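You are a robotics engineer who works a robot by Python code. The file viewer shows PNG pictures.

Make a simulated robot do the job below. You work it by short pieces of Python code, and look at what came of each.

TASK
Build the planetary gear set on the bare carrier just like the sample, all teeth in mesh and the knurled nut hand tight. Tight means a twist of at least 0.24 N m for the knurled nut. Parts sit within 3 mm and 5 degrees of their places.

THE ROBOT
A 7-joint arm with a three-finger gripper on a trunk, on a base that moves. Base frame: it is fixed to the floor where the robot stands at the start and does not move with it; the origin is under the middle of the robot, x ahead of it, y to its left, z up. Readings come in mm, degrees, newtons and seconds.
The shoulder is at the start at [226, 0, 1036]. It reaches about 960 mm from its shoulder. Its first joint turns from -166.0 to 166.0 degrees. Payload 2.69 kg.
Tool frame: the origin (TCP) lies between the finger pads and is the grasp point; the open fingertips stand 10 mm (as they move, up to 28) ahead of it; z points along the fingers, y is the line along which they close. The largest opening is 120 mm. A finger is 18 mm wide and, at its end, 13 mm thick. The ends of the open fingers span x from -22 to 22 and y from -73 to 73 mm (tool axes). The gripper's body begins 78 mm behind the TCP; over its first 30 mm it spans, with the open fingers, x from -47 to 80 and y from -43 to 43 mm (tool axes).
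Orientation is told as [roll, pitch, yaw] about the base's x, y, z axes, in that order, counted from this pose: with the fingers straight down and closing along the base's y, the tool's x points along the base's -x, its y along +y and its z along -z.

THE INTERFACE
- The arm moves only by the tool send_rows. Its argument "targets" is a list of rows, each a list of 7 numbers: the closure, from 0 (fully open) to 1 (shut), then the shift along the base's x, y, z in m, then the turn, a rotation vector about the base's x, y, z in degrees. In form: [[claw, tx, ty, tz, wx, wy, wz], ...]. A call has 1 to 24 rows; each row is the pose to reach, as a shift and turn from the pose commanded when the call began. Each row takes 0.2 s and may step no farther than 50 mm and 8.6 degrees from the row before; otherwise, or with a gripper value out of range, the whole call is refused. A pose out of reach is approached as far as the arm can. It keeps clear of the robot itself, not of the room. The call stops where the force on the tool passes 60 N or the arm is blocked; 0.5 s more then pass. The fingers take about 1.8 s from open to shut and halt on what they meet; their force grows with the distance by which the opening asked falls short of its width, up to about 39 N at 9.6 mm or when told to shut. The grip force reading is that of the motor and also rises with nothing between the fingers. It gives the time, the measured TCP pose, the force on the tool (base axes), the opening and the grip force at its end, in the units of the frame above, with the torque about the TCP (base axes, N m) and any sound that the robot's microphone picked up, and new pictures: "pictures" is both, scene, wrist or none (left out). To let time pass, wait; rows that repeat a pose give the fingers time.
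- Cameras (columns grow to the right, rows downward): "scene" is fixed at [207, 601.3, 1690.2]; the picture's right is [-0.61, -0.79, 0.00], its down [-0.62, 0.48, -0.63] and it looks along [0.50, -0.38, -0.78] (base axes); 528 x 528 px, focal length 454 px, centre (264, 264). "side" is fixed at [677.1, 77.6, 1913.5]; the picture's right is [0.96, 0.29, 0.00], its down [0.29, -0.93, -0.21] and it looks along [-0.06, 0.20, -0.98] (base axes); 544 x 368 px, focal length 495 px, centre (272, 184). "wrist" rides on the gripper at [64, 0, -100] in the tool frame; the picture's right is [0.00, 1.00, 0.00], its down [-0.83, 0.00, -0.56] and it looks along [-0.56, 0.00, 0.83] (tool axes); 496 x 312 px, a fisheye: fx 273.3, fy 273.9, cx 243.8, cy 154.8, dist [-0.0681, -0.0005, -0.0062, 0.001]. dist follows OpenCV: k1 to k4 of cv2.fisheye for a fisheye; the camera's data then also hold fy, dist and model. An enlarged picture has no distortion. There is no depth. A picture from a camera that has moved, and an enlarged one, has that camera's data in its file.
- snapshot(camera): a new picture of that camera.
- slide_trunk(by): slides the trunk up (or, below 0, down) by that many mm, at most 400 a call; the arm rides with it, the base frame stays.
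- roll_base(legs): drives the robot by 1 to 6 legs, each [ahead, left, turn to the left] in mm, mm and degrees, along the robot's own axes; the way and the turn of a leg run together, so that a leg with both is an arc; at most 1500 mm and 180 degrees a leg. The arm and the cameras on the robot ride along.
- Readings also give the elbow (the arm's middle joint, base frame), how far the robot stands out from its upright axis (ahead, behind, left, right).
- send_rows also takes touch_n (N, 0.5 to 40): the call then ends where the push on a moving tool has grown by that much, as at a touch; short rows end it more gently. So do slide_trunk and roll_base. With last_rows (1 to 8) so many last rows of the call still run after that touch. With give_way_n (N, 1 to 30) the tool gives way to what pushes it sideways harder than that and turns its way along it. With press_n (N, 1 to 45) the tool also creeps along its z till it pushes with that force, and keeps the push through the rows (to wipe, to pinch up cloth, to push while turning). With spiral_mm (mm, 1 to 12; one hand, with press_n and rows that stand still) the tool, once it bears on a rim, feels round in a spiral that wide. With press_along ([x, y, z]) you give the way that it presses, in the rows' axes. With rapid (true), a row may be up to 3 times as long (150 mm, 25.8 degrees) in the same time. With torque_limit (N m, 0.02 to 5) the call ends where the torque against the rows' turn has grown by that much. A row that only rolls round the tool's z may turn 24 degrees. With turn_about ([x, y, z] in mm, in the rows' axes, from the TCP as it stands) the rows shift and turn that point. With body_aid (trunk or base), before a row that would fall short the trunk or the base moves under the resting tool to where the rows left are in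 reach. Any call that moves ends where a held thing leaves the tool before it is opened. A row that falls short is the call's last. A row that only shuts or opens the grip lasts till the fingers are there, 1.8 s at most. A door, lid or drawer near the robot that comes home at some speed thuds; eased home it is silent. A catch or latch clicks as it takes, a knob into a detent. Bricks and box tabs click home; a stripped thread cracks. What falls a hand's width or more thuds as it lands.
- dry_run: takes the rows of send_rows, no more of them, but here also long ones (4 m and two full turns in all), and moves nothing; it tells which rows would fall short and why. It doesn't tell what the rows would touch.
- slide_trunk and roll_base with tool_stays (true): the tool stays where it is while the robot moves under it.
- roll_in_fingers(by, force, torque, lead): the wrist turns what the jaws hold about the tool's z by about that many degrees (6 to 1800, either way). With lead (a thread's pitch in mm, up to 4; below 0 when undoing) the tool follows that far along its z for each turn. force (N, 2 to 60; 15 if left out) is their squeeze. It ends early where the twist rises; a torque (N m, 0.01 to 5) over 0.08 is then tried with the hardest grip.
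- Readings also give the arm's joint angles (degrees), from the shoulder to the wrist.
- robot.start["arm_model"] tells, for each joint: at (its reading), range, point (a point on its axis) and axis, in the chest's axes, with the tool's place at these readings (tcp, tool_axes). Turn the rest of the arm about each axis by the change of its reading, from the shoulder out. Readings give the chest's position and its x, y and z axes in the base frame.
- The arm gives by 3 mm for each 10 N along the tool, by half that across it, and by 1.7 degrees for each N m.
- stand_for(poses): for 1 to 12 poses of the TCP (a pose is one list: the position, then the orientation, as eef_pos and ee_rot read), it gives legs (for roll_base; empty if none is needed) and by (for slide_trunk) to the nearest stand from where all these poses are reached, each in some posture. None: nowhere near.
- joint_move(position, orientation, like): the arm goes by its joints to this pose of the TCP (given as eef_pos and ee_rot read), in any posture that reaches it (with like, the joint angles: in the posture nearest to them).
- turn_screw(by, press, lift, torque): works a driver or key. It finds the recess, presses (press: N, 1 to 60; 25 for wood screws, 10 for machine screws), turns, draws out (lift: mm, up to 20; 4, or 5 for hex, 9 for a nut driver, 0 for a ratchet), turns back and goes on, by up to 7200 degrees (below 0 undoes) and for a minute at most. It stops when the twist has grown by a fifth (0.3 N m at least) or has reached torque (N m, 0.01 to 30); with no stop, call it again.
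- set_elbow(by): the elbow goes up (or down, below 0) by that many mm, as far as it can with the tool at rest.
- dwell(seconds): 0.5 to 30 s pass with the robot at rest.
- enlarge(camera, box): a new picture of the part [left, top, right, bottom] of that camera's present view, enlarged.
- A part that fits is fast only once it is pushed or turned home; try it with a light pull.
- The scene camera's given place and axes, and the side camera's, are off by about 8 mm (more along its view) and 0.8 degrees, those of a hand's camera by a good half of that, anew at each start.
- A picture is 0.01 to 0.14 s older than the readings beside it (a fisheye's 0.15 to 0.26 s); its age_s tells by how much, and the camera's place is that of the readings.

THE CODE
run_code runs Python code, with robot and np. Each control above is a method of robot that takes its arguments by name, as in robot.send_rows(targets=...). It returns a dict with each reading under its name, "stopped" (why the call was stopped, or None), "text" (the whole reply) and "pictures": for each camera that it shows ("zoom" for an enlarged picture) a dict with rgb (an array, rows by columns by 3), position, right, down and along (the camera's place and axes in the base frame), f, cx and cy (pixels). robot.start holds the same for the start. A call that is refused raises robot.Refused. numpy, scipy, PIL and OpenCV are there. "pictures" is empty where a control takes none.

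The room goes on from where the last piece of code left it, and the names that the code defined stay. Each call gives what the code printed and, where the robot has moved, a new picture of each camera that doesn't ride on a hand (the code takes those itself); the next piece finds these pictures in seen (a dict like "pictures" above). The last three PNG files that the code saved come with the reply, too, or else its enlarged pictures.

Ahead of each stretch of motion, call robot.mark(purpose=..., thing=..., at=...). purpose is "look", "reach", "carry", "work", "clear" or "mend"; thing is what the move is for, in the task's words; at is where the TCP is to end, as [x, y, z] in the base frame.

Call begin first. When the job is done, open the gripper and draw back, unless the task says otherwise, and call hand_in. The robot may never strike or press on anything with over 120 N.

Request:
begin()

```text
The code runs in /workdir/runs/start0.
time_s: 0.0
eef_pos: [511.0, -136.9, 1131.8]
ee_rot: [0.0, 0.0, 0.0]
force: [0.1, 0.3, -1.0]
ft_torque: [0.01, -0.02, 0.02]
width: 120.2
gripper_force: 0.1
joint angles: [89.7, 112.0, -48.1, 112.8, -49.7, 115.2, -139.0]
elbow: [255.0, -322.8, 1193.9]
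trunk travel left (down, up): [-613.0, 0.0]
robot x, y, heading: [-0.7, 3.6, 0.4]
stands out: [562.0, 306.0, 306.0, 400.0]
chest position: [125.8, 0.2, 1036.3]
chest axes: [[1.0, 0.0, 0.0], [0.0, 1.0, 0.0], [0.0, 0.0, 1.0]]
at 0 s; pictures: scene, side
```

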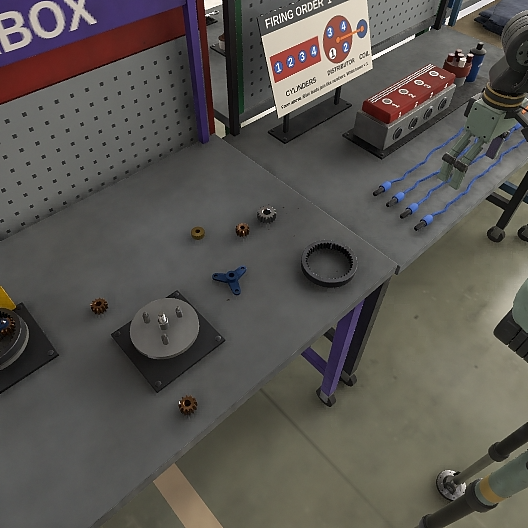

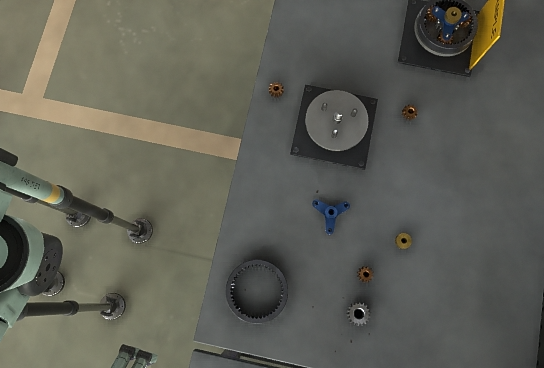

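```python
from PIL import Image
import cv2, json
print(robot.start.keys())
print(robot.start['arm_model'])
for k,v in robot.start['pictures'].items():
    print(k,{a:(b if a!='rgb' else b.shape) for a,b in v.items()})
r=robot.enlarge(camera='side',box=[395,0,515,85])
print(r['text']); print({a:(b if a!='rgb' else b.shape) for a,b in r['pictures']['zoom'].items()})
r=robot.enlarge(camera='side',box=[285,75,385,175])
r=robot.enlarge(camera='scene',box=[105,280,235,400])
```

```text
dict_keys(['stopped', 'text', 'time_s', 'eef_pos', 'ee_rot', 'force', 'ft_torque', 'width', 'gripper_force', 'joint angles', 'elbow', 'trunk travel left (down, up)', 'robot x, y, heading', 'stands out', 'chest position', 'chest axes', 'pictures', 'arm_model'])
{'at': [89.72, 111.99, -48.06, 112.84, -49.69, 115.16, -138.99], 'range': [[-164.0, 164.0], [-66.0, 124.0], [-147.0, 147.0], [2.0, 147.0], [-164.0, 164.0], [-115.0, 115.0], [-172.0, 172.0]], 'point': [[100.0, 0.0, 100.0], [100.0, 0.0, 0.0], [100.5, -100.1, 40.4], [127.9, -324.8, 156.7], [216.8, -283.1, 226.4], [383.9, -137.7, 330.6], [384.0, -137.7, 260.6]], 'axis': [[0.0, 0.0, -1.0], [-1.0, -0.005, 0.0], [0.0046, -0.9272, 0.3745], [-0.6697, 0.2753, 0.6898], [0.6826, 0.594, 0.4257], [-0.6563, 0.7545, -0.0005], [0.0007, 0.0, -1.0]], 'slides': [False, False, False, False, False, False, False], 'tcp': [384.1, -137.7, 95.2], 'tool_axes': [[-1.0, -0.0001, -0.0007], [-0.0001, 1.0, 0.0], [0.0007, 0.0, -1.0]]}
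scene {'position': array([ 207. ,  601.3, 1690.2]), 'right': array([-0.6107, -0.7919,  0.    ]), 'down': array([-0.6175,  0.4762, -0.6261]), 'along': array([ 0.4958, -0.3823, -0.7798]), 'f': 453.8, 'cx': 264.0, 'cy': 264.0, 'age_s': 0.035, 'rgb': (528, 528, 3)}
wrist {'position': array([ 445.2, -138.5, 1230.5]), 'right': array([-6.2e-03,  1.0e+00,  9.0e-04]), 'down': array([0.8311, 0.0047, 0.5561]), 'along': array([ 0.5561,  0.0041, -0.8311]), 'f': 273.3, 'cx': 243.8, 'cy': 154.8, 'fy': 273.9, 'dist': array([-0.0681, -0.0005, -0.0062,  0.001 ]), 'model': 'fisheye', 'age_s': 0.231, 'rgb': (312, 496, 3)}
side {'position': array([ 677.1,   77.6, 1913.5]), 'right': array([0.9561, 0.2931, 0.    ]), 'down': array([ 0.2863, -0.9338, -0.2144]), 'along': array([-0.0629,  0.205 , -0.9767]), 'f': 495.3, 'cx': 272.0, 'cy': 184.0, 'age_s': 0.021, 'rgb': (368, 544, 3)}
4.33 times; it has an f, cx and cy of its own
{'position': array([ 677.1,   77.6, 1913.5]), 'right': array([0.9561, 0.2931, 0.    ]), 'down': array([ 0.2863, -0.9338, -0.2144]), 'along': array([-0.0629,  0.205 , -0.9767]), 'f': 2144.5, 'cx': -520.3, 'cy': 796.6, 'age_s': 0.021, 'rgb': (368, 544, 3)}
at 0 s; pictures: 002_zoom.png, 003_zoom.png, 004_zoom.png
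```

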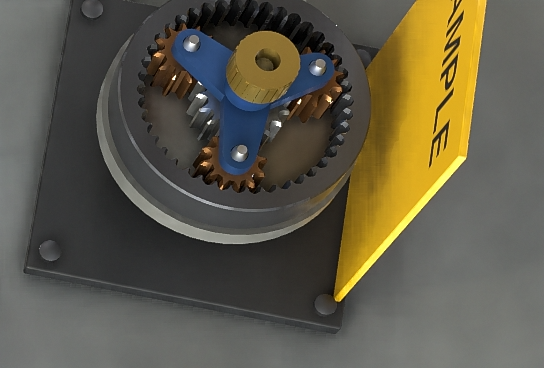

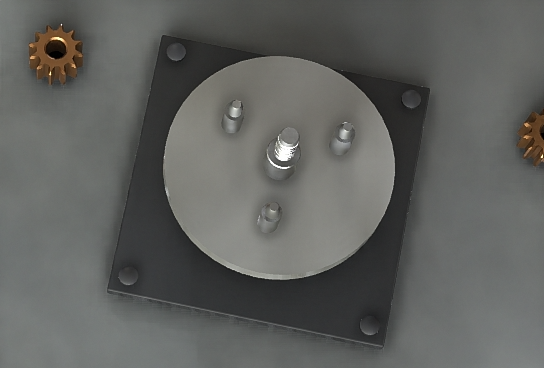

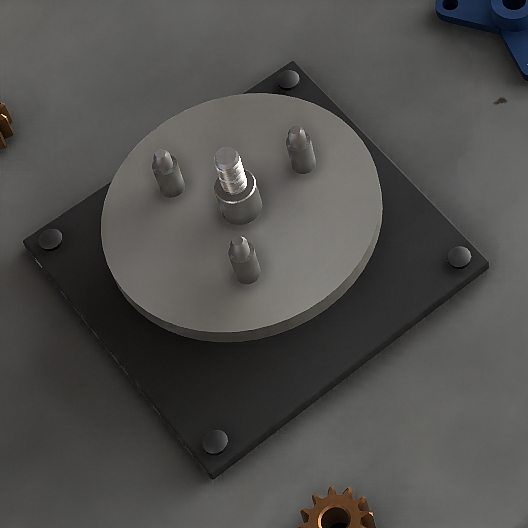

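```python
Z={}
def zoom(cam,c,w,name=None,h=None):
    if h is None: h = w*(368/544 if cam=='side' else 1 if cam=='scene' else 312/496)
    r=robot.enlarge(camera=cam,box=[c[0]-w/2,c[1]-h/2,c[0]+w/2,c[1]+h/2])
    p=r['pictures']['zoom']
    if name: Z[name]=p
    return p
def save(im,name,s=1):
    im=Image.fromarray(np.ascontiguousarray(im))
    if s!=1: im=im.resize((int(im.width*s),int(im.height*s)),Image.BICUBIC)
    im.save(name)
a=zoom('side',(257,291),110,'s_ring');b=zoom('side',(362,294),100,'s_sun');c=zoom('side',(331,214),90,'s_spi');d=zoom('side',(404,241),90,'s_nut')
save(np.vstack([np.hstack([a['rgb'],b['rgb']]),np.hstack([c['rgb'],d['rgb']])]),'a.png',1.5)
a=zoom('scene',(329,263),88,'c_ring');b=zoom('scene',(255,221),88,'c_sun');c=zoom('scene',(231,279),88,'c_spi');d=zoom('scene',(198,233),88,'c_nut')
save(np.vstack([np.hstack([a['rgb'],b['rgb']]),np.hstack([c['rgb'],d['rgb']])]),'b.png',1.3)
a=zoom('scene',(44,330),88,'c_sam');b=zoom('scene',(165,326),88,'c_car');c=zoom('scene',(99,305),88,'c_p2');d=zoom('scene',(188,405),88,'c_p1')
save(np.vstack([np.hstack([a['rgb'],b['rgb']]),np.hstack([c['rgb'],d['rgb']])]),'c.png',1.3)
```

```text
at 0 s; pictures: a.png, b.png, c.png
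```

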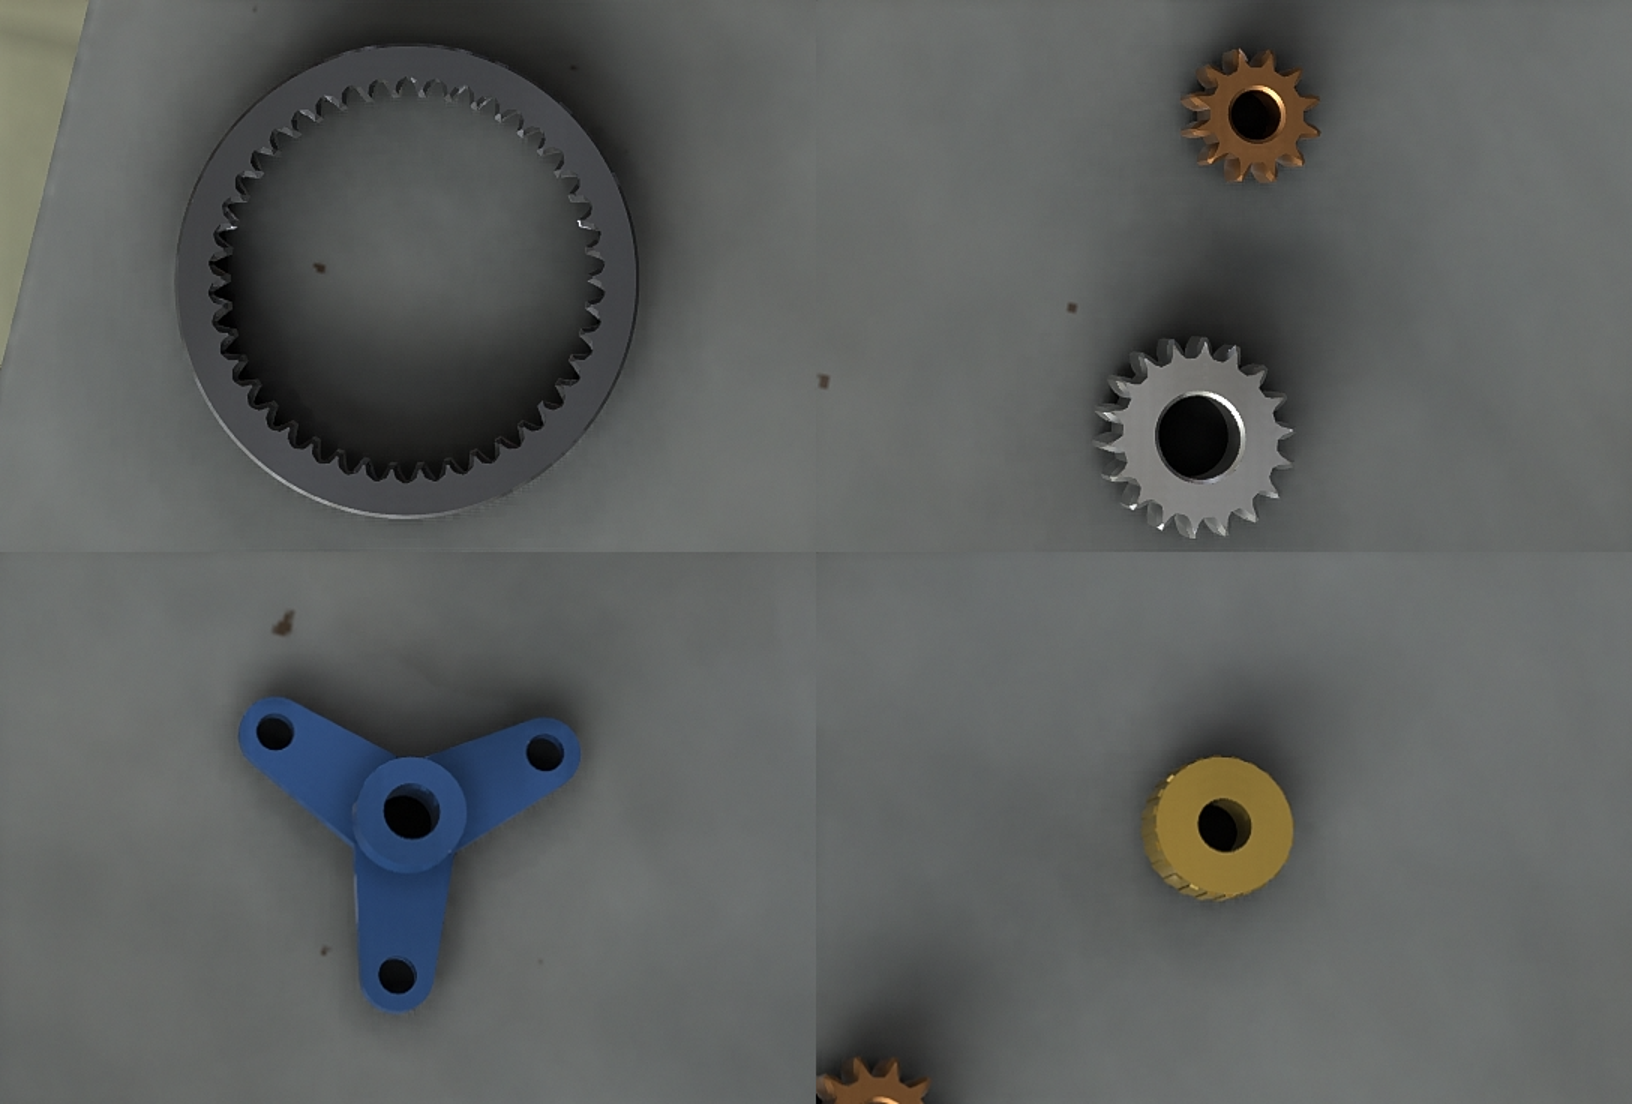

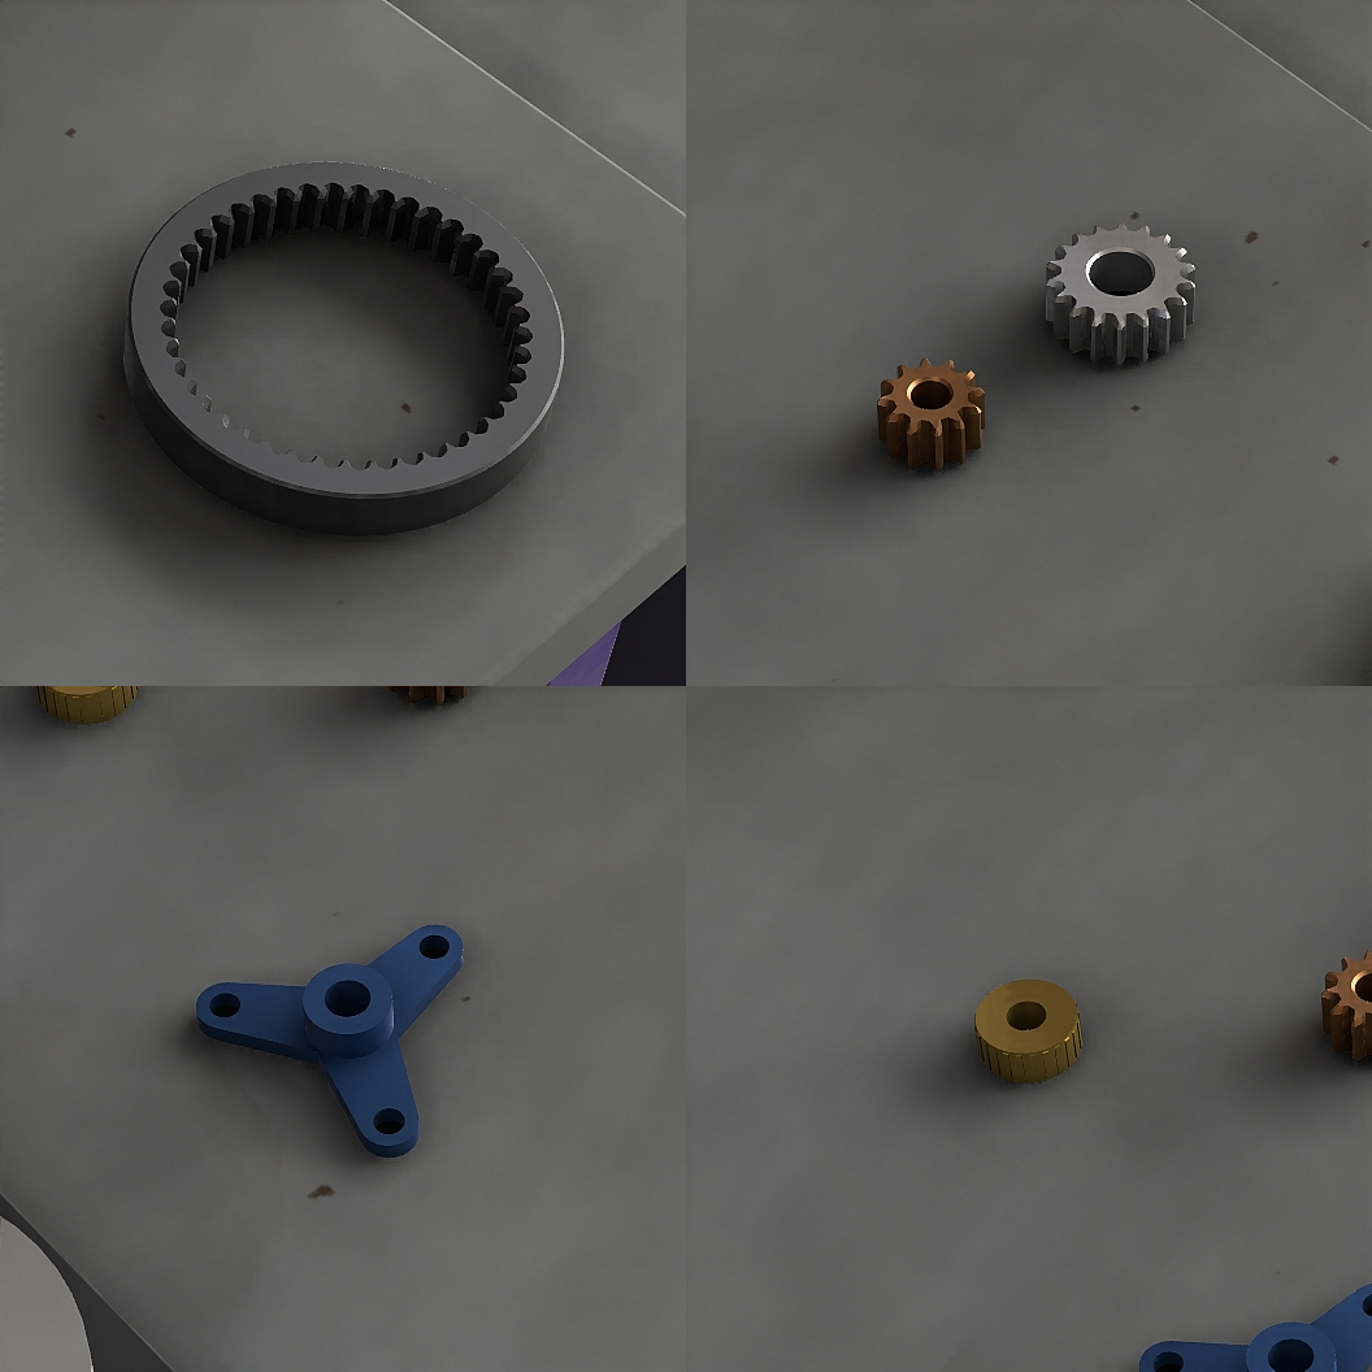

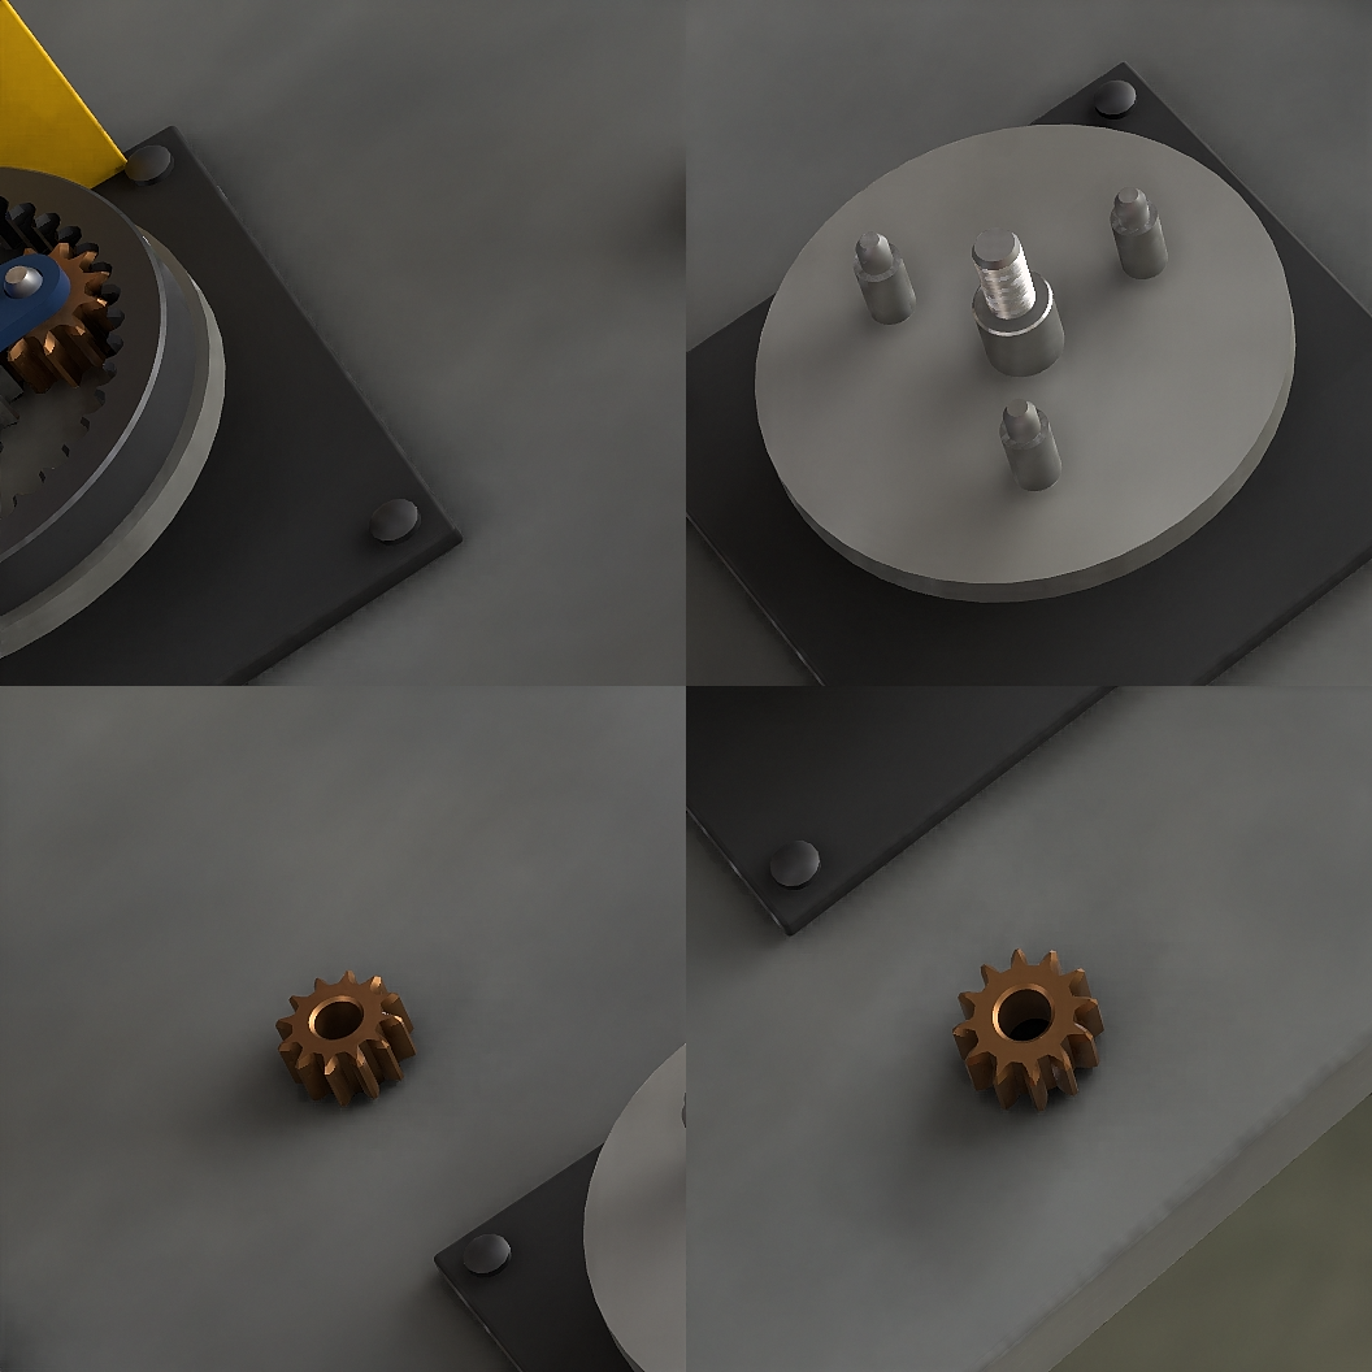

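```python
def ray(p,u,v):
    if p.get('model')=='fisheye':
        K=np.array([[p['f'],0,p['cx']],[0,p['fy'],p['cy']],[0,0,1.]])
        x,y=cv2.fisheye.undistortPoints(np.array([[[u,v]]],float),K,np.array(p['dist'],float))[0,0]
    else:
        x,y=(u-p['cx'])/p['f'],(v-p['cy'])/p['f']
    d=np.array(p['along'])+x*np.array(p['right'])+y*np.array(p['down'])
    return np.array(p['position'],float),d/np.linalg.norm(d)
def tri(*rs):
    A=np.zeros((3,3));b=np.zeros(3)
    for o,d in rs:
        M=np.eye(3)-np.outer(d,d);A+=M;b+=M@o
    X=np.linalg.solve(A,b)
    return X,[float(np.linalg.norm(np.cross(X-o,d)).round(2)) for o,d in rs]
def onz(p,u,v,z):
    o,d=ray(p,u,v);return o+d*(z-o[2])/d[2]
def proj(p,X):
    X=np.atleast_2d(X)-np.array(p['position'])
    c=np.stack([X@np.array(p['right']),X@np.array(p['down']),X@np.array(p['along'])],1)
    if p.get('model')=='fisheye':
        K=np.array([[p['f'],0,p['cx']],[0,p['fy'],p['cy']],[0,0,1.]])
        return cv2.fisheye.distortPoints((c[:,:2]/c[:,2:]).reshape(-1,1,2),K,np.array(p['dist'],float)).reshape(-1,2)
    return np.stack([p['cx']+p['f']*c[:,0]/c[:,2],p['cy']+p['f']*c[:,1]/c[:,2]],1)
np.set_printoptions(precision=2,suppress=True,linewidth=150)
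pairs={
'sun':(('s_sun',(1200-816)/1.5,437/1.5),('c_sun',(1120-686)/1.3,271/1.3)),
'p3':(('s_sun',(1257-816)/1.5,114/1.5),('c_sun',(930-686)/1.3,393/1.3)),
'spi':(('s_spi',412/1.5,(811-552)/1.5),('c_spi',347/1.3,(998-686)/1.3)),
'nut':(('s_nut',(1224.5-816)/1.5,(825-552)/1.5),('c_nut',(1026-686)/1.3,(1015.5-686)/1.3)),
'ring':(('s_ring',406.5/1.5,280/1.5),('c_ring',346/1.3,327/1.3)),
'spot1':(('s_spi',284/1.5,(624-552)/1.5),('c_spi',321/1.3,(1192-686)/1.3)),
'spot2':(('s_ring',320/1.5,268/1.5),('c_ring',406/1.3,408/1.3)),
'spot3':(('s_sun',(1072-816)/1.5,308/1.5),('c_sun',(1135.5-686)/1.3,408/1.3)),
}
for k,(a,b) in pairs.items():
    print(k,*tri(ray(Z[a[0]],*a[1:]),ray(Z[b[0]],*b[1:])))
a=zoom('side',(337,120),100,'s_car');b=zoom('side',(276,89),90,'s_p1');c=zoom('side',(410,111),90,'s_p2');d=zoom('side',(448,31),90,'s_sam')
save(np.vstack([np.hstack([a['rgb'],b['rgb']]),np.hstack([c['rgb'],d['rgb']])]),'a.png',1.5)
save(robot.start['pictures']['wrist']['rgb'],'w.png',2)
```

```text
sun [859.06  89.78 870.89] [0.18, 0.18]
p3 [852.61 170.96 870.79] [0.34, 0.34]
spi [749.49 275.97 867.44] [0.53, 0.53]
nut [913.13 262.97 865.41] [1.05, 1.05]
ring [645.79  70.26 865.15] [0.64, 0.64]
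spot1 [708.98 314.63 848.72] [0.67, 0.67]
spot2 [620.83  66.14 847.67] [0.62, 0.62]
spot3 [823.04 111.34 850.05] [0.13, 0.13]
at 0 s; pictures: a.png, w.png
```

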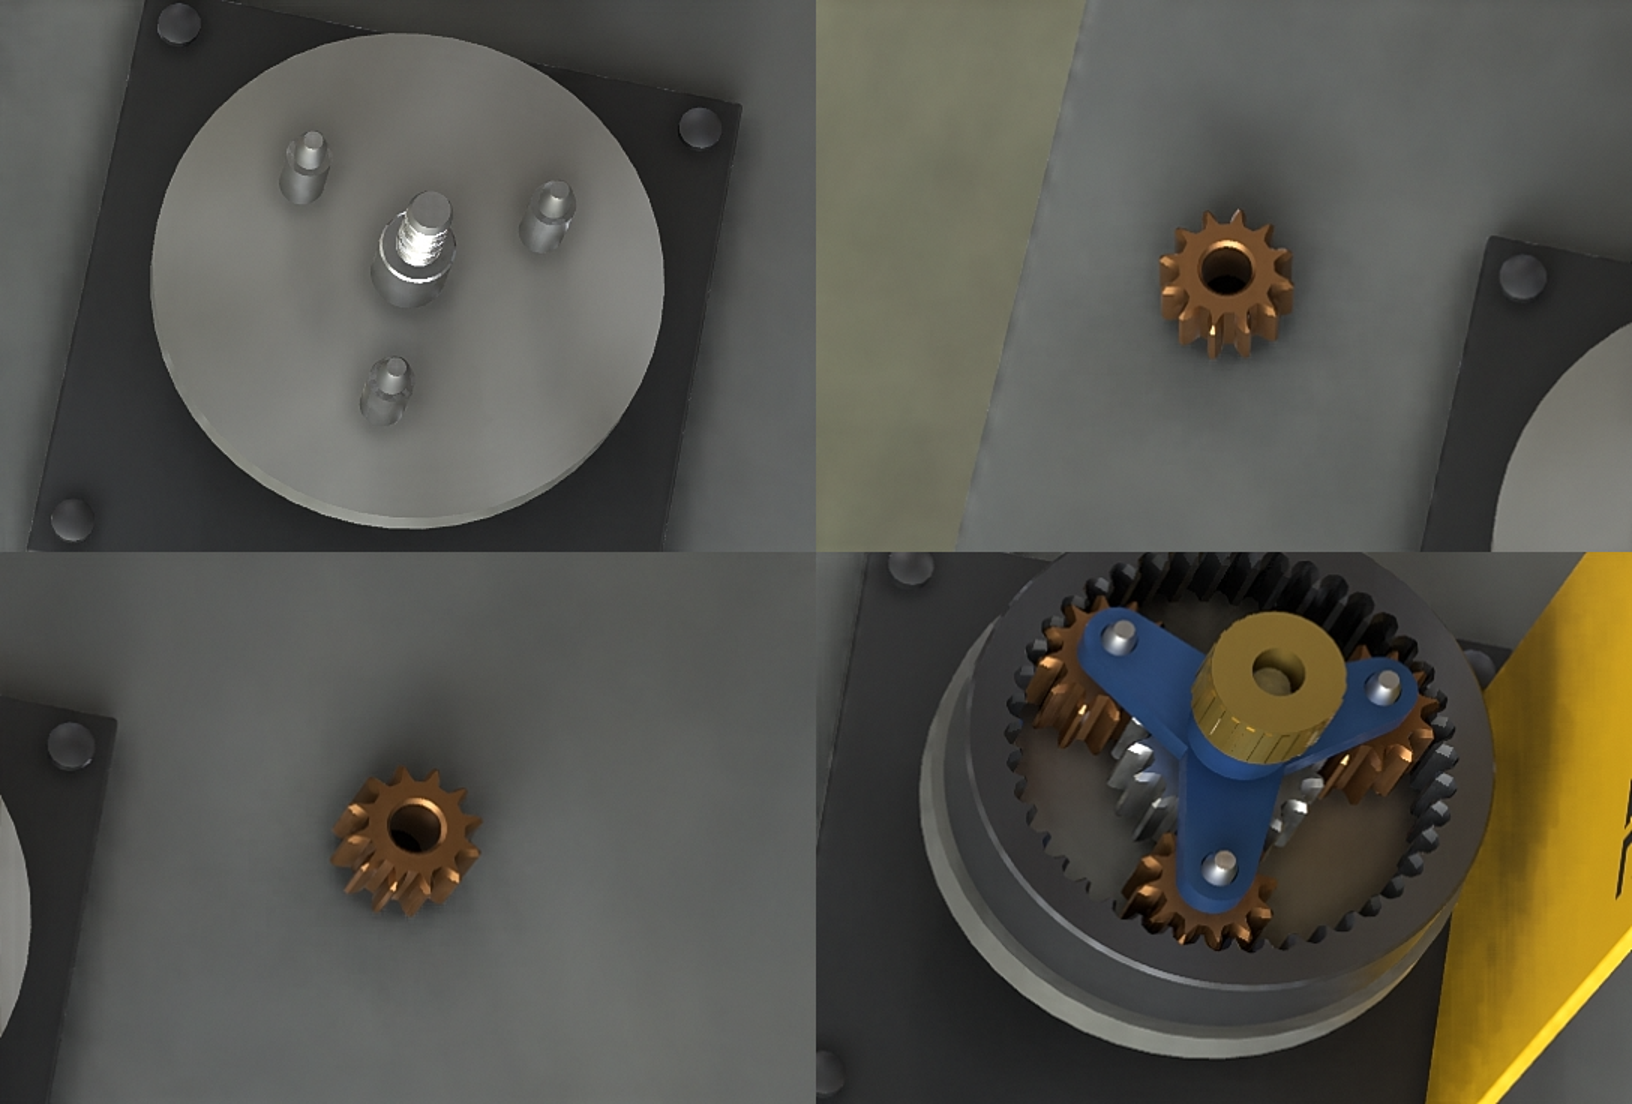

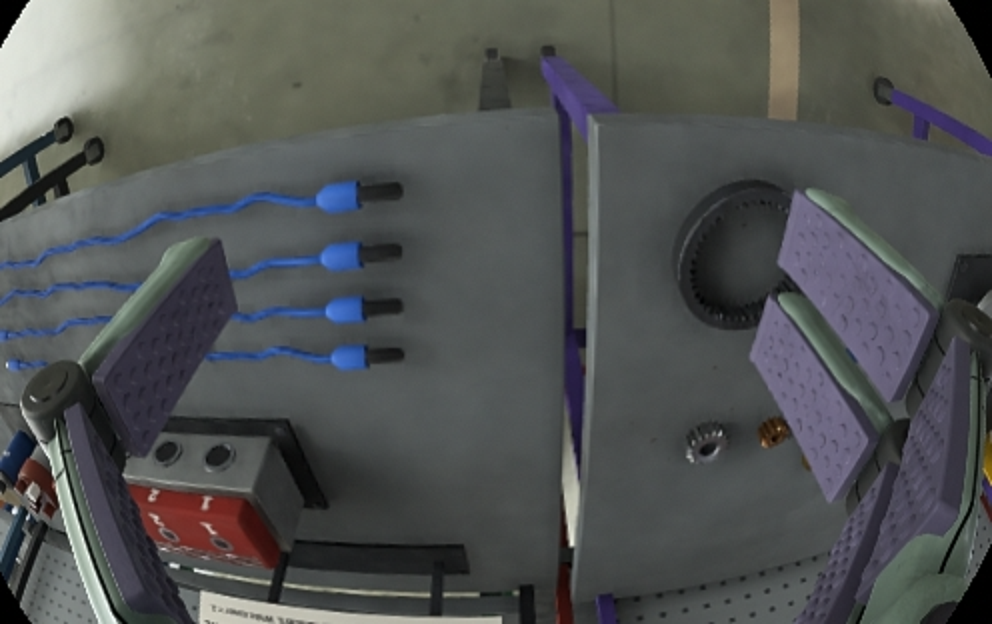

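```python
pairs.update({
'stud':(('s_car',431/1.5,210/1.5),('c_car',(996-686)/1.3,245/1.3)),
'pinA':(('s_car',313.5/1.5,140/1.5),('c_car',(1019-686)/1.3,409/1.3)),
'pinB':(('s_car',559/1.5,190/1.5),('c_car',(870-686)/1.3,241/1.3)),
'pinC':(('s_car',396.5/1.5,367/1.5),('c_car',(1129-686)/1.3,195/1.3)),
'p1':(('s_p1',(1226-816)/1.5,267.5/1.5),('c_p1',(1023-686)/1.3,(1012-686)/1.3)),
'p2':(('s_p2',417.5/1.5,(825.5-552)/1.5),('c_p2',336/1.3,(1018-686)/1.3)),
'rivSE':(('s_p1',(1523-816)/1.5,276/1.5),('c_p1',(795-686)/1.3,(863-686)/1.3)),
'rivNE':(('s_p2',71/1.5,(745-552)/1.5),('c_p2',487/1.3,(1253-686)/1.3)),
})
P={}
for k,(a,b) in pairs.items():
    P[k],e=tri(ray(Z[a[0]],*a[1:]),ray(Z[b[0]],*b[1:]));print(k,P[k],e)
for k in 'ABC':
    d=P['pin'+k]-P['stud'];print(k,d,np.hypot(*d[:2]),np.degrees(np.arctan2(d[1],d[0])))
def dist(name,a,b,z,s=1.5): return np.linalg.norm(onz(Z[name],a[0]/s,a[1]/s,z)-onz(Z[name],b[0]/s,b[1]/s,z))
print('ring OD',dist('s_ring',(175,280),(639,280),866),'root',dist('s_ring',(208,280),(606,280),866),'tip',dist('s_ring',(230,280),(587,280),866))
print('sun OD',dist('s_sun',(1100,437),(1294,437),868),'bore',dist('s_sun',(1159,437),(1241,437),868))
print('pl OD',dist('s_sun',(1190,100),(1321,132),868),'bore',dist('s_sun',(1232,114),(1282,114),868))
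print('nut',dist('s_nut',(1156,825),(1293,825),865),dist('s_nut',(1198,825),(1251,825),865))
print('spi hub',dist('s_spi',(357,811),(467,811),867),dist('s_spi',(384,811),(440,811),867),dist('s_spi',(256,731),(294,731),855))
print('carrier',dist('s_car',(150,275),(665,275),870))
S=robot.start['pictures']['side'];C=robot.start['pictures']['scene']
print('edge',onz(S,274,0,849),onz(S,194,341,849),onz(S,325,366,849))
print('feet',onz(S,140,231,10),onz(S,113,306,10),onz(S,77,216,10),onz(S,52,282,10))
print('bench legs',onz(C,326,398,20),onz(C,348,380,20))
print('back wall',onz(C,0,240,849),onz(C,200,142,849))
print('sample',onz(S,454,15,915))
```

```text
sun [859.06  89.78 870.89] [0.18, 0.18]
p3 [852.61 170.96 870.79] [0.34, 0.34]
spi [749.49 275.97 867.44] [0.53, 0.53]
nut [913.13 262.97 865.41] [1.05, 1.05]
ring [645.79  70.26 865.15] [0.64, 0.64]
spot1 [708.98 314.63 848.72] [0.67, 0.67]
spot2 [620.83  66.14 847.67] [0.62, 0.62]
spot3 [823.04 111.34 850.05] [0.13, 0.13]
stud [704.72 468.64 945.26] [1.01, 1.01]
pinA [670.95 484.89 928.42] [0.88, 0.88]
pinB [735.51 490.29 929.47] [1.4, 1.4]
pinC [707.9  431.43 929.43] [0.88, 0.88]
p1 [554.36 513.48 865.93] [1.07, 1.07]
p2 [858.73 549.37 870.13] [2.33, 2.33]
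rivSE [625.48 537.21 856.75] [1.28, 1.28]
rivNE [772.73 549.28 859.28] [2.01, 2.01]
A [-33.77  16.25 -16.85] 37.472468903399445 154.3002468828578
B [ 30.79  21.65 -15.8 ] 37.641440831201464 35.11031448989636
C [  3.18 -37.21 -15.84] 37.348247586133326 -85.10925362978946
ring OD 129.27388774707325 root 110.88579164511889 tip 99.46288346057152
sun OD 48.58579900563226 bore 20.536265559081812
pl OD 33.6548961802387 bore 12.733338283313218
nut 31.127078562242527 12.041862509480854
spi hub 25.24844653742996 12.853754600873438 8.855519973842895
carrier 140.11417115768808
edge [480.83 733.92 849.  ] [552.05 -62.16 849.  ] [822.95 -30.08 849.  ]
feet [122.42 150.68  10.  ] [ 123.7  -142.61   10.  ] [-131.57  133.86   10.  ] [-127.78 -127.76   10.  ]
bench legs [605.26  -4.46  20.  ] [ 606.69 -122.26   20.  ]
back wall [1202.59  661.24  849.  ] [1235.92   52.9   849.  ]
sample [887.88 775.27 915.  ]
at 0 s; pictures: none, as the robot has not moved
```

```python
def axis_z(name,top,uv_top,uv,s,off=(0,0)):
    p=Z[name]; X=onz(p,(uv_top[0]-off[0])/s,(uv_top[1]-off[1])/s,top[2])
    o,d=ray(p,(uv[0]-off[0])/s,(uv[1]-off[1])/s)
    Y,e=tri((o,d),(X,np.array([0,0,1.])))
    return Y[2],e
def circ(c,r,n=100):
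    t=np.linspace(0,2*np.pi,n);return np.stack([c[0]+r*np.cos(t),c[1]+r*np.sin(t),np.full(n,c[2])],1)
def overlay(p,curves,name,s=2,crop=None,pts=None):
    im=cv2.resize(np.ascontiguousarray(p['rgb']),None,fx=s,fy=s,interpolation=cv2.INTER_CUBIC)
    for cu in curves:
        uv=(proj(p,cu)+0.5)*s-0.5
        for q in uv: 
            if np.all(np.abs(q)<1e4): cv2.circle(im,(int(round(q[0]*8)),int(round(q[1]*8))),6,(0,255,0),-1,cv2.LINE_AA,3)
    if crop is not None: im=im[int(crop[1]*s):int(crop[3]*s),int(crop[0]*s):int(crop[2]*s)]
    if name: save(im,name)
    return im
save(Z['c_car']['rgb'][120:400,100:400],'a.png',4)
save(Z['s_car']['rgb'][60:300,160:410],'b.png',4)
```

```text
at 0 s; pictures: a.png, b.png
```

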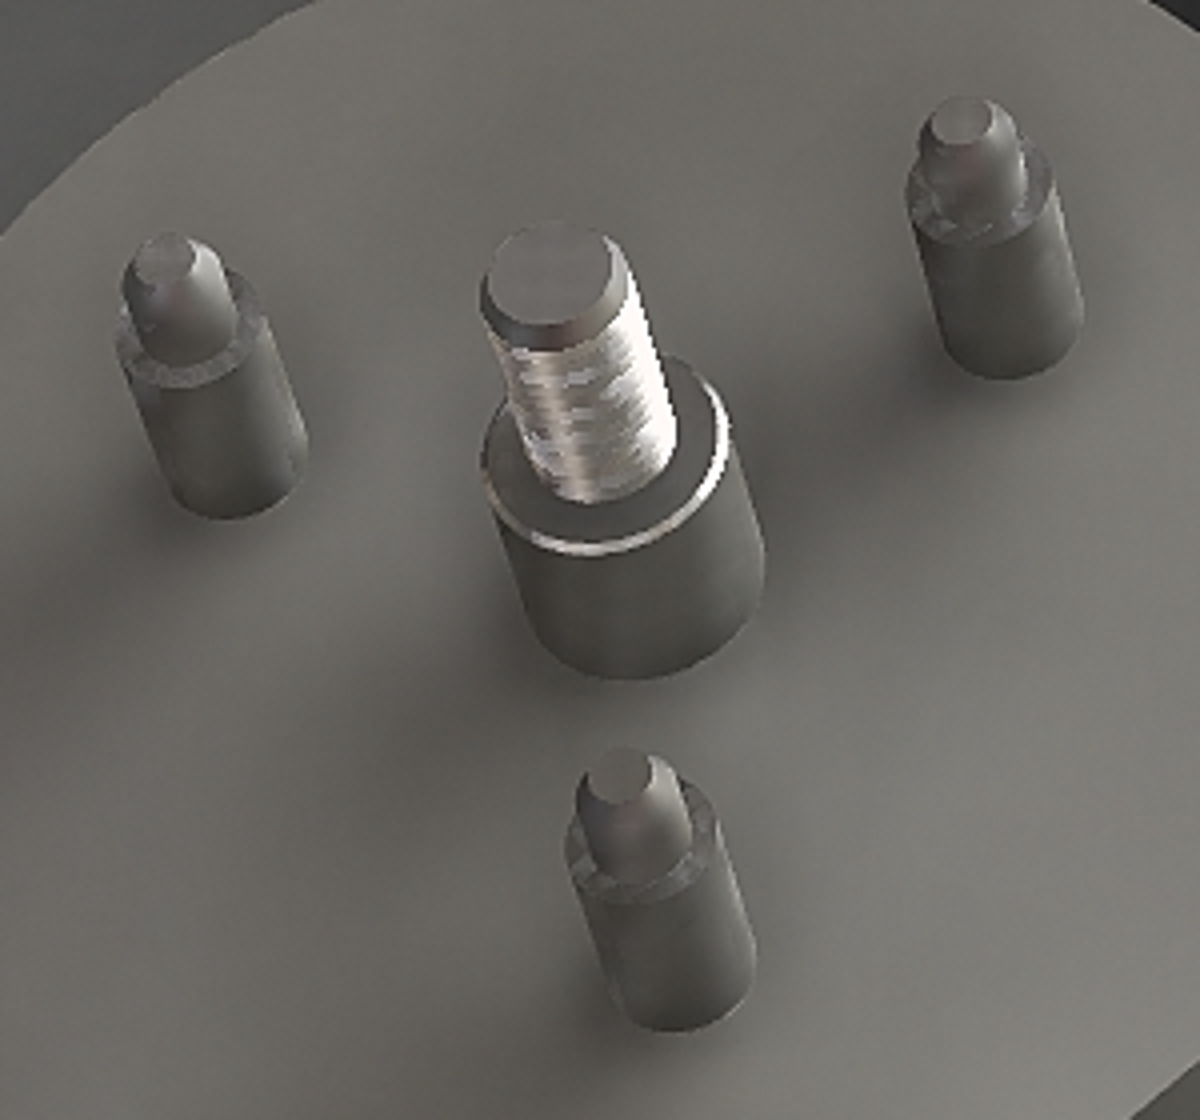

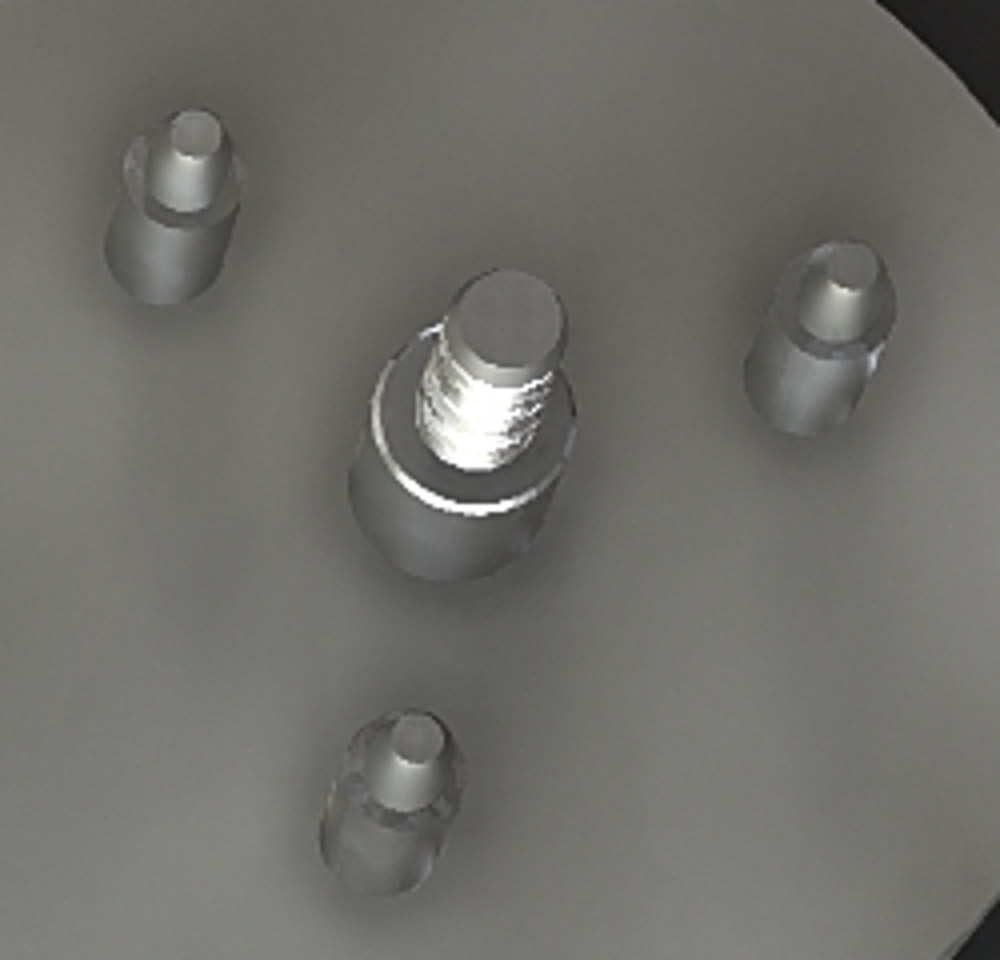

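```python
def cc(u,v): return ((u+.5)/4-.5+100,(v+.5)/4-.5+120)
def sc(u,v): return ((u+.5)/4-.5+160,(v+.5)/4-.5+60)
obs={'stud':(cc(551,272),sc(508,318)),'pinA':(cc(620,774),sc(196,132)),'pinB':(cc(165,258),sc(853,264)),'pinC':(cc(962,121),sc(417,737)),
'shoulder':(cc(606,447),sc(474,413)),'base':(cc(640,572),sc(449,483)),'Ash':(cc(643,835),sc(183,168)),'Abase':(cc(680,963),sc(164,246))}
for k,(a,b) in obs.items():
    P[k],e=tri(ray(Z['c_car'],*a),ray(Z['s_car'],*b));print(k,P[k],e)
# part heights from the scene zoom: top edge point and bottom edge point
def hgt(name,a,b,ztop,s=1.3):
    X=onz(Z[name],a[0]/s,a[1]/s,ztop);Y,e=tri(ray(Z[name],b[0]/s,b[1]/s),(X,np.array([0,0,1.])));return ztop-Y[2],e
print('ring',hgt('c_ring',(352,493),(349,535),865))
print('nut',hgt('c_nut',(1026-686,1052-686),(1029-686,1083-686),865))
print('hub',hgt('c_spi',(347,1034-686),(349,1059-686),867))
print('arm',hgt('c_spi',(388,1146-686),(388,1158-686),855))
print('sun',hgt('c_sun',(1121-686,322),(1121-686,366),870))
print('pl',hgt('c_sun',(938-686,428),(940-686,472),870))
poses=[[859,90,865,0,0,0],[852,171,865,0,0,0],[913,263,865,0,0,0],[646,70,865,0,0,0],[554,513,865,0,0,0],[859,549,865,0,0,0],[705,468,1000,0,0,0],[859,549,1000,0,0,0],[913,263,1000,0,0,0],[859,90,1000,0,0,0]]
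print(robot.stand_for(poses=poses))
print(robot.stand_for(poses=poses[:1]))
```

```text
stud [704.49 468.76 946.07] [1.23, 1.23]
pinA [670.92 484.97 929.37] [1.16, 1.16]
pinB [735.43 490.36 930.38] [1.41, 1.41]
pinC [707.7  431.61 929.87] [0.98, 0.98]
shoulder [704.6  468.99 919.53] [1.15, 1.15]
base [704.88 469.26 899.51] [1.4, 1.4]
Ash [670.65 484.88 919.95] [1.15, 1.15]
Abase [671.03 485.17 898.76] [1.31, 1.31]
ring (np.float64(20.29932996886862), [0.72, 0.72])
nut (np.float64(14.445529650257413), [0.35, 0.35])
hub (np.float64(12.20576227168101), [0.05, 0.05])
arm (np.float64(5.987383882674067), [0.14, 0.14])
sun (np.float64(20.47098745477126), [0.05, 0.05])
pl (np.float64(20.636610126795404), [0.05, 0.05])
{'stopped': None, 'text': 'legs: [[150.0, 300.0, 0.0]]\nby: 0.0', 'legs': [[150.0, 300.0, 0.0]], 'by': 0.0, 'pictures': {}}
{'stopped': None, 'text': 'legs: [[75.0, 0.0, 0.0]]\nby: 0.0', 'legs': [[75.0, 0.0, 0.0]], 'by': 0.0, 'pictures': {}}
at 0 s; pictures: scene, side
```

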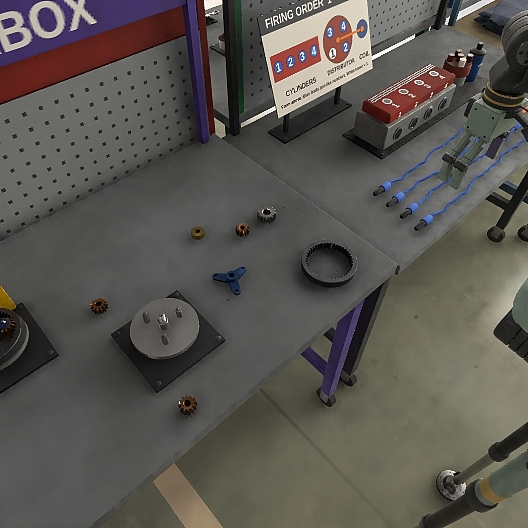

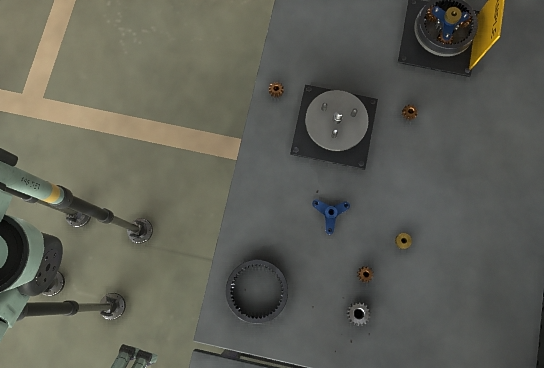

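```python
from scipy.spatial.transform import Rotation as Rot
from scipy.optimize import least_squares
from scipy.ndimage import map_coordinates, gaussian_filter
AM=robot.start['arm_model']
def fk(q,chest):
    R=np.eye(3);t=np.zeros(3);pts=[]
    for i in range(7):
        a=np.array(AM['axis'][i]);a=a/np.linalg.norm(a);p=np.array(AM['point'][i])
        pts.append(R@p+t+chest)
        Ri=Rot.from_rotvec(a*np.radians(q[i]-AM['at'][i])).as_matrix()
        t=t+R@(p-Ri@p);R=R@Ri
    return R@np.array(AM['tcp'])+t+chest,R@np.array(AM['tool_axes']).T,pts
R0=np.diag([-1.,1,-1])
def Rtool(rpy): return Rot.from_euler('xyz',rpy,degrees=True).as_matrix()@R0
lo,hi=np.array(AM['range']).T
def ik(pos,yaw,chest,q0,ez=1150):
    Rt=Rtool([0,0,yaw])
    def f(q):
        p,R,pts=fk(q,chest)
        return np.r_[p-pos,Rot.from_matrix(R@Rt.T).as_rotvec()*500,0.01*(pts[3][2]-ez)]
    s=least_squares(f,np.clip(q0,lo+.1,hi-.1),bounds=(lo,hi));return s.x,np.abs(s.fun[:6]).max(),fk(s.x,chest)[2][3]
for b in [(120,290)]:
    ch=np.array([125.8+b[0],b[1],1036.3])
    for n,pos,yaw in [('sun',[859,90,885],-20),('p3',[852,171,885],-20),('p2',[859,549,885],0),('p2h',[859,549,1000],0),('p1',[554,513,885],-10),('p1h',[554,513,1000],-10),('car',[705,469,935],20),('car',[705,469,1000],-100),('ring',[600,70,885],-60),('nut',[913,263,885],0),('nut',[913,263,1000],0)]:
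        print(n,*ik(np.array(pos),yaw,ch,np.array(AM['at'])))
def ortho(p,c,half,res=0.1):
    g=np.arange(-half,half+1e-6,res);X,Y=np.meshgrid(c[0]+g,c[1]-g)
    uv=proj(p,np.stack([X.ravel(),Y.ravel(),np.full(X.size,c[2])],1)).astype(np.float32)
    return cv2.remap(np.ascontiguousarray(p['rgb']),uv[:,0].reshape(X.shape),uv[:,1].reshape(X.shape),cv2.INTER_CUBIC)
ims=[]
for n,k,N in [('s_sun','sun',18),('s_sun','p3',12),('s_p1','p1',12),('s_p2','p2',12),('c_sun','sun',18),('c_sun','p3',12),('c_p1','p1',12),('c_p2','p2',12)]:
    ims.append(ortho(Z[n],P[k],27,0.125))
save(np.vstack([np.hstack(ims[:4]),np.hstack(ims[4:])]),'a.png')
```

```text
sun [  66.79  109.07  -96.78   90.46  -70.84   83.44 -138.57] 3.263151402825813e-12 [ 512.71  -10.07 1150.  ]
p3 [  62.78  108.83  -94.23   97.74  -71.79   83.52 -126.77] 4.547473508864641e-13 [ 533.4     2.41 1150.  ]
p2 [  15.3   109.3   -99.09   84.35  -69.76   83.34 -113.68] 2.2737367544323206e-13 [ 684.5   233.59 1150.  ]
p2h [  13.69  107.54  -81.16   76.72  -74.58  102.22 -113.94] 6.962397002475194e-13 [ 685.95  243.11 1150.  ]
p1 [ 26.1  107.39 -79.57 139.33 -70.86  83.44 -56.27] 2.2737367544323206e-13 [ 667.88  170.99 1150.  ]
p1h [ 23.49 105.6  -60.25 130.73 -58.33 100.75 -55.53] 1.1368683772161603e-13 [ 671.68  181.83 1150.  ]
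car [  36.68  107.26  -78.28  119.61  -69.27   91.25 -115.05] 1.1368683772161603e-13 [ 640.46  113.72 1150.  ]
car [ 34.69 106.36 -68.77 114.68 -65.84 101.41   5.53] 3.2871447516531034e-13 [ 645.59  122.59 1150.  ]
ring [110.79 107.61 -81.85 133.96 -71.72  83.52 -96.6 ] 2.2737367544323206e-13 [ 257.3   -41.77 1150.  ]
nut [  45.82  109.23  -98.38   86.18  -70.11   83.37 -142.23] 2.1398988067225343e-13 [ 608.94   69.41 1150.  ]
nut [  44.22  107.49  -80.64   78.63  -74.31  102.2  -142.45] 2.2737367544323206e-13 [ 614.95   76.78 1150.  ]
at 0 s; pictures: a.png
```

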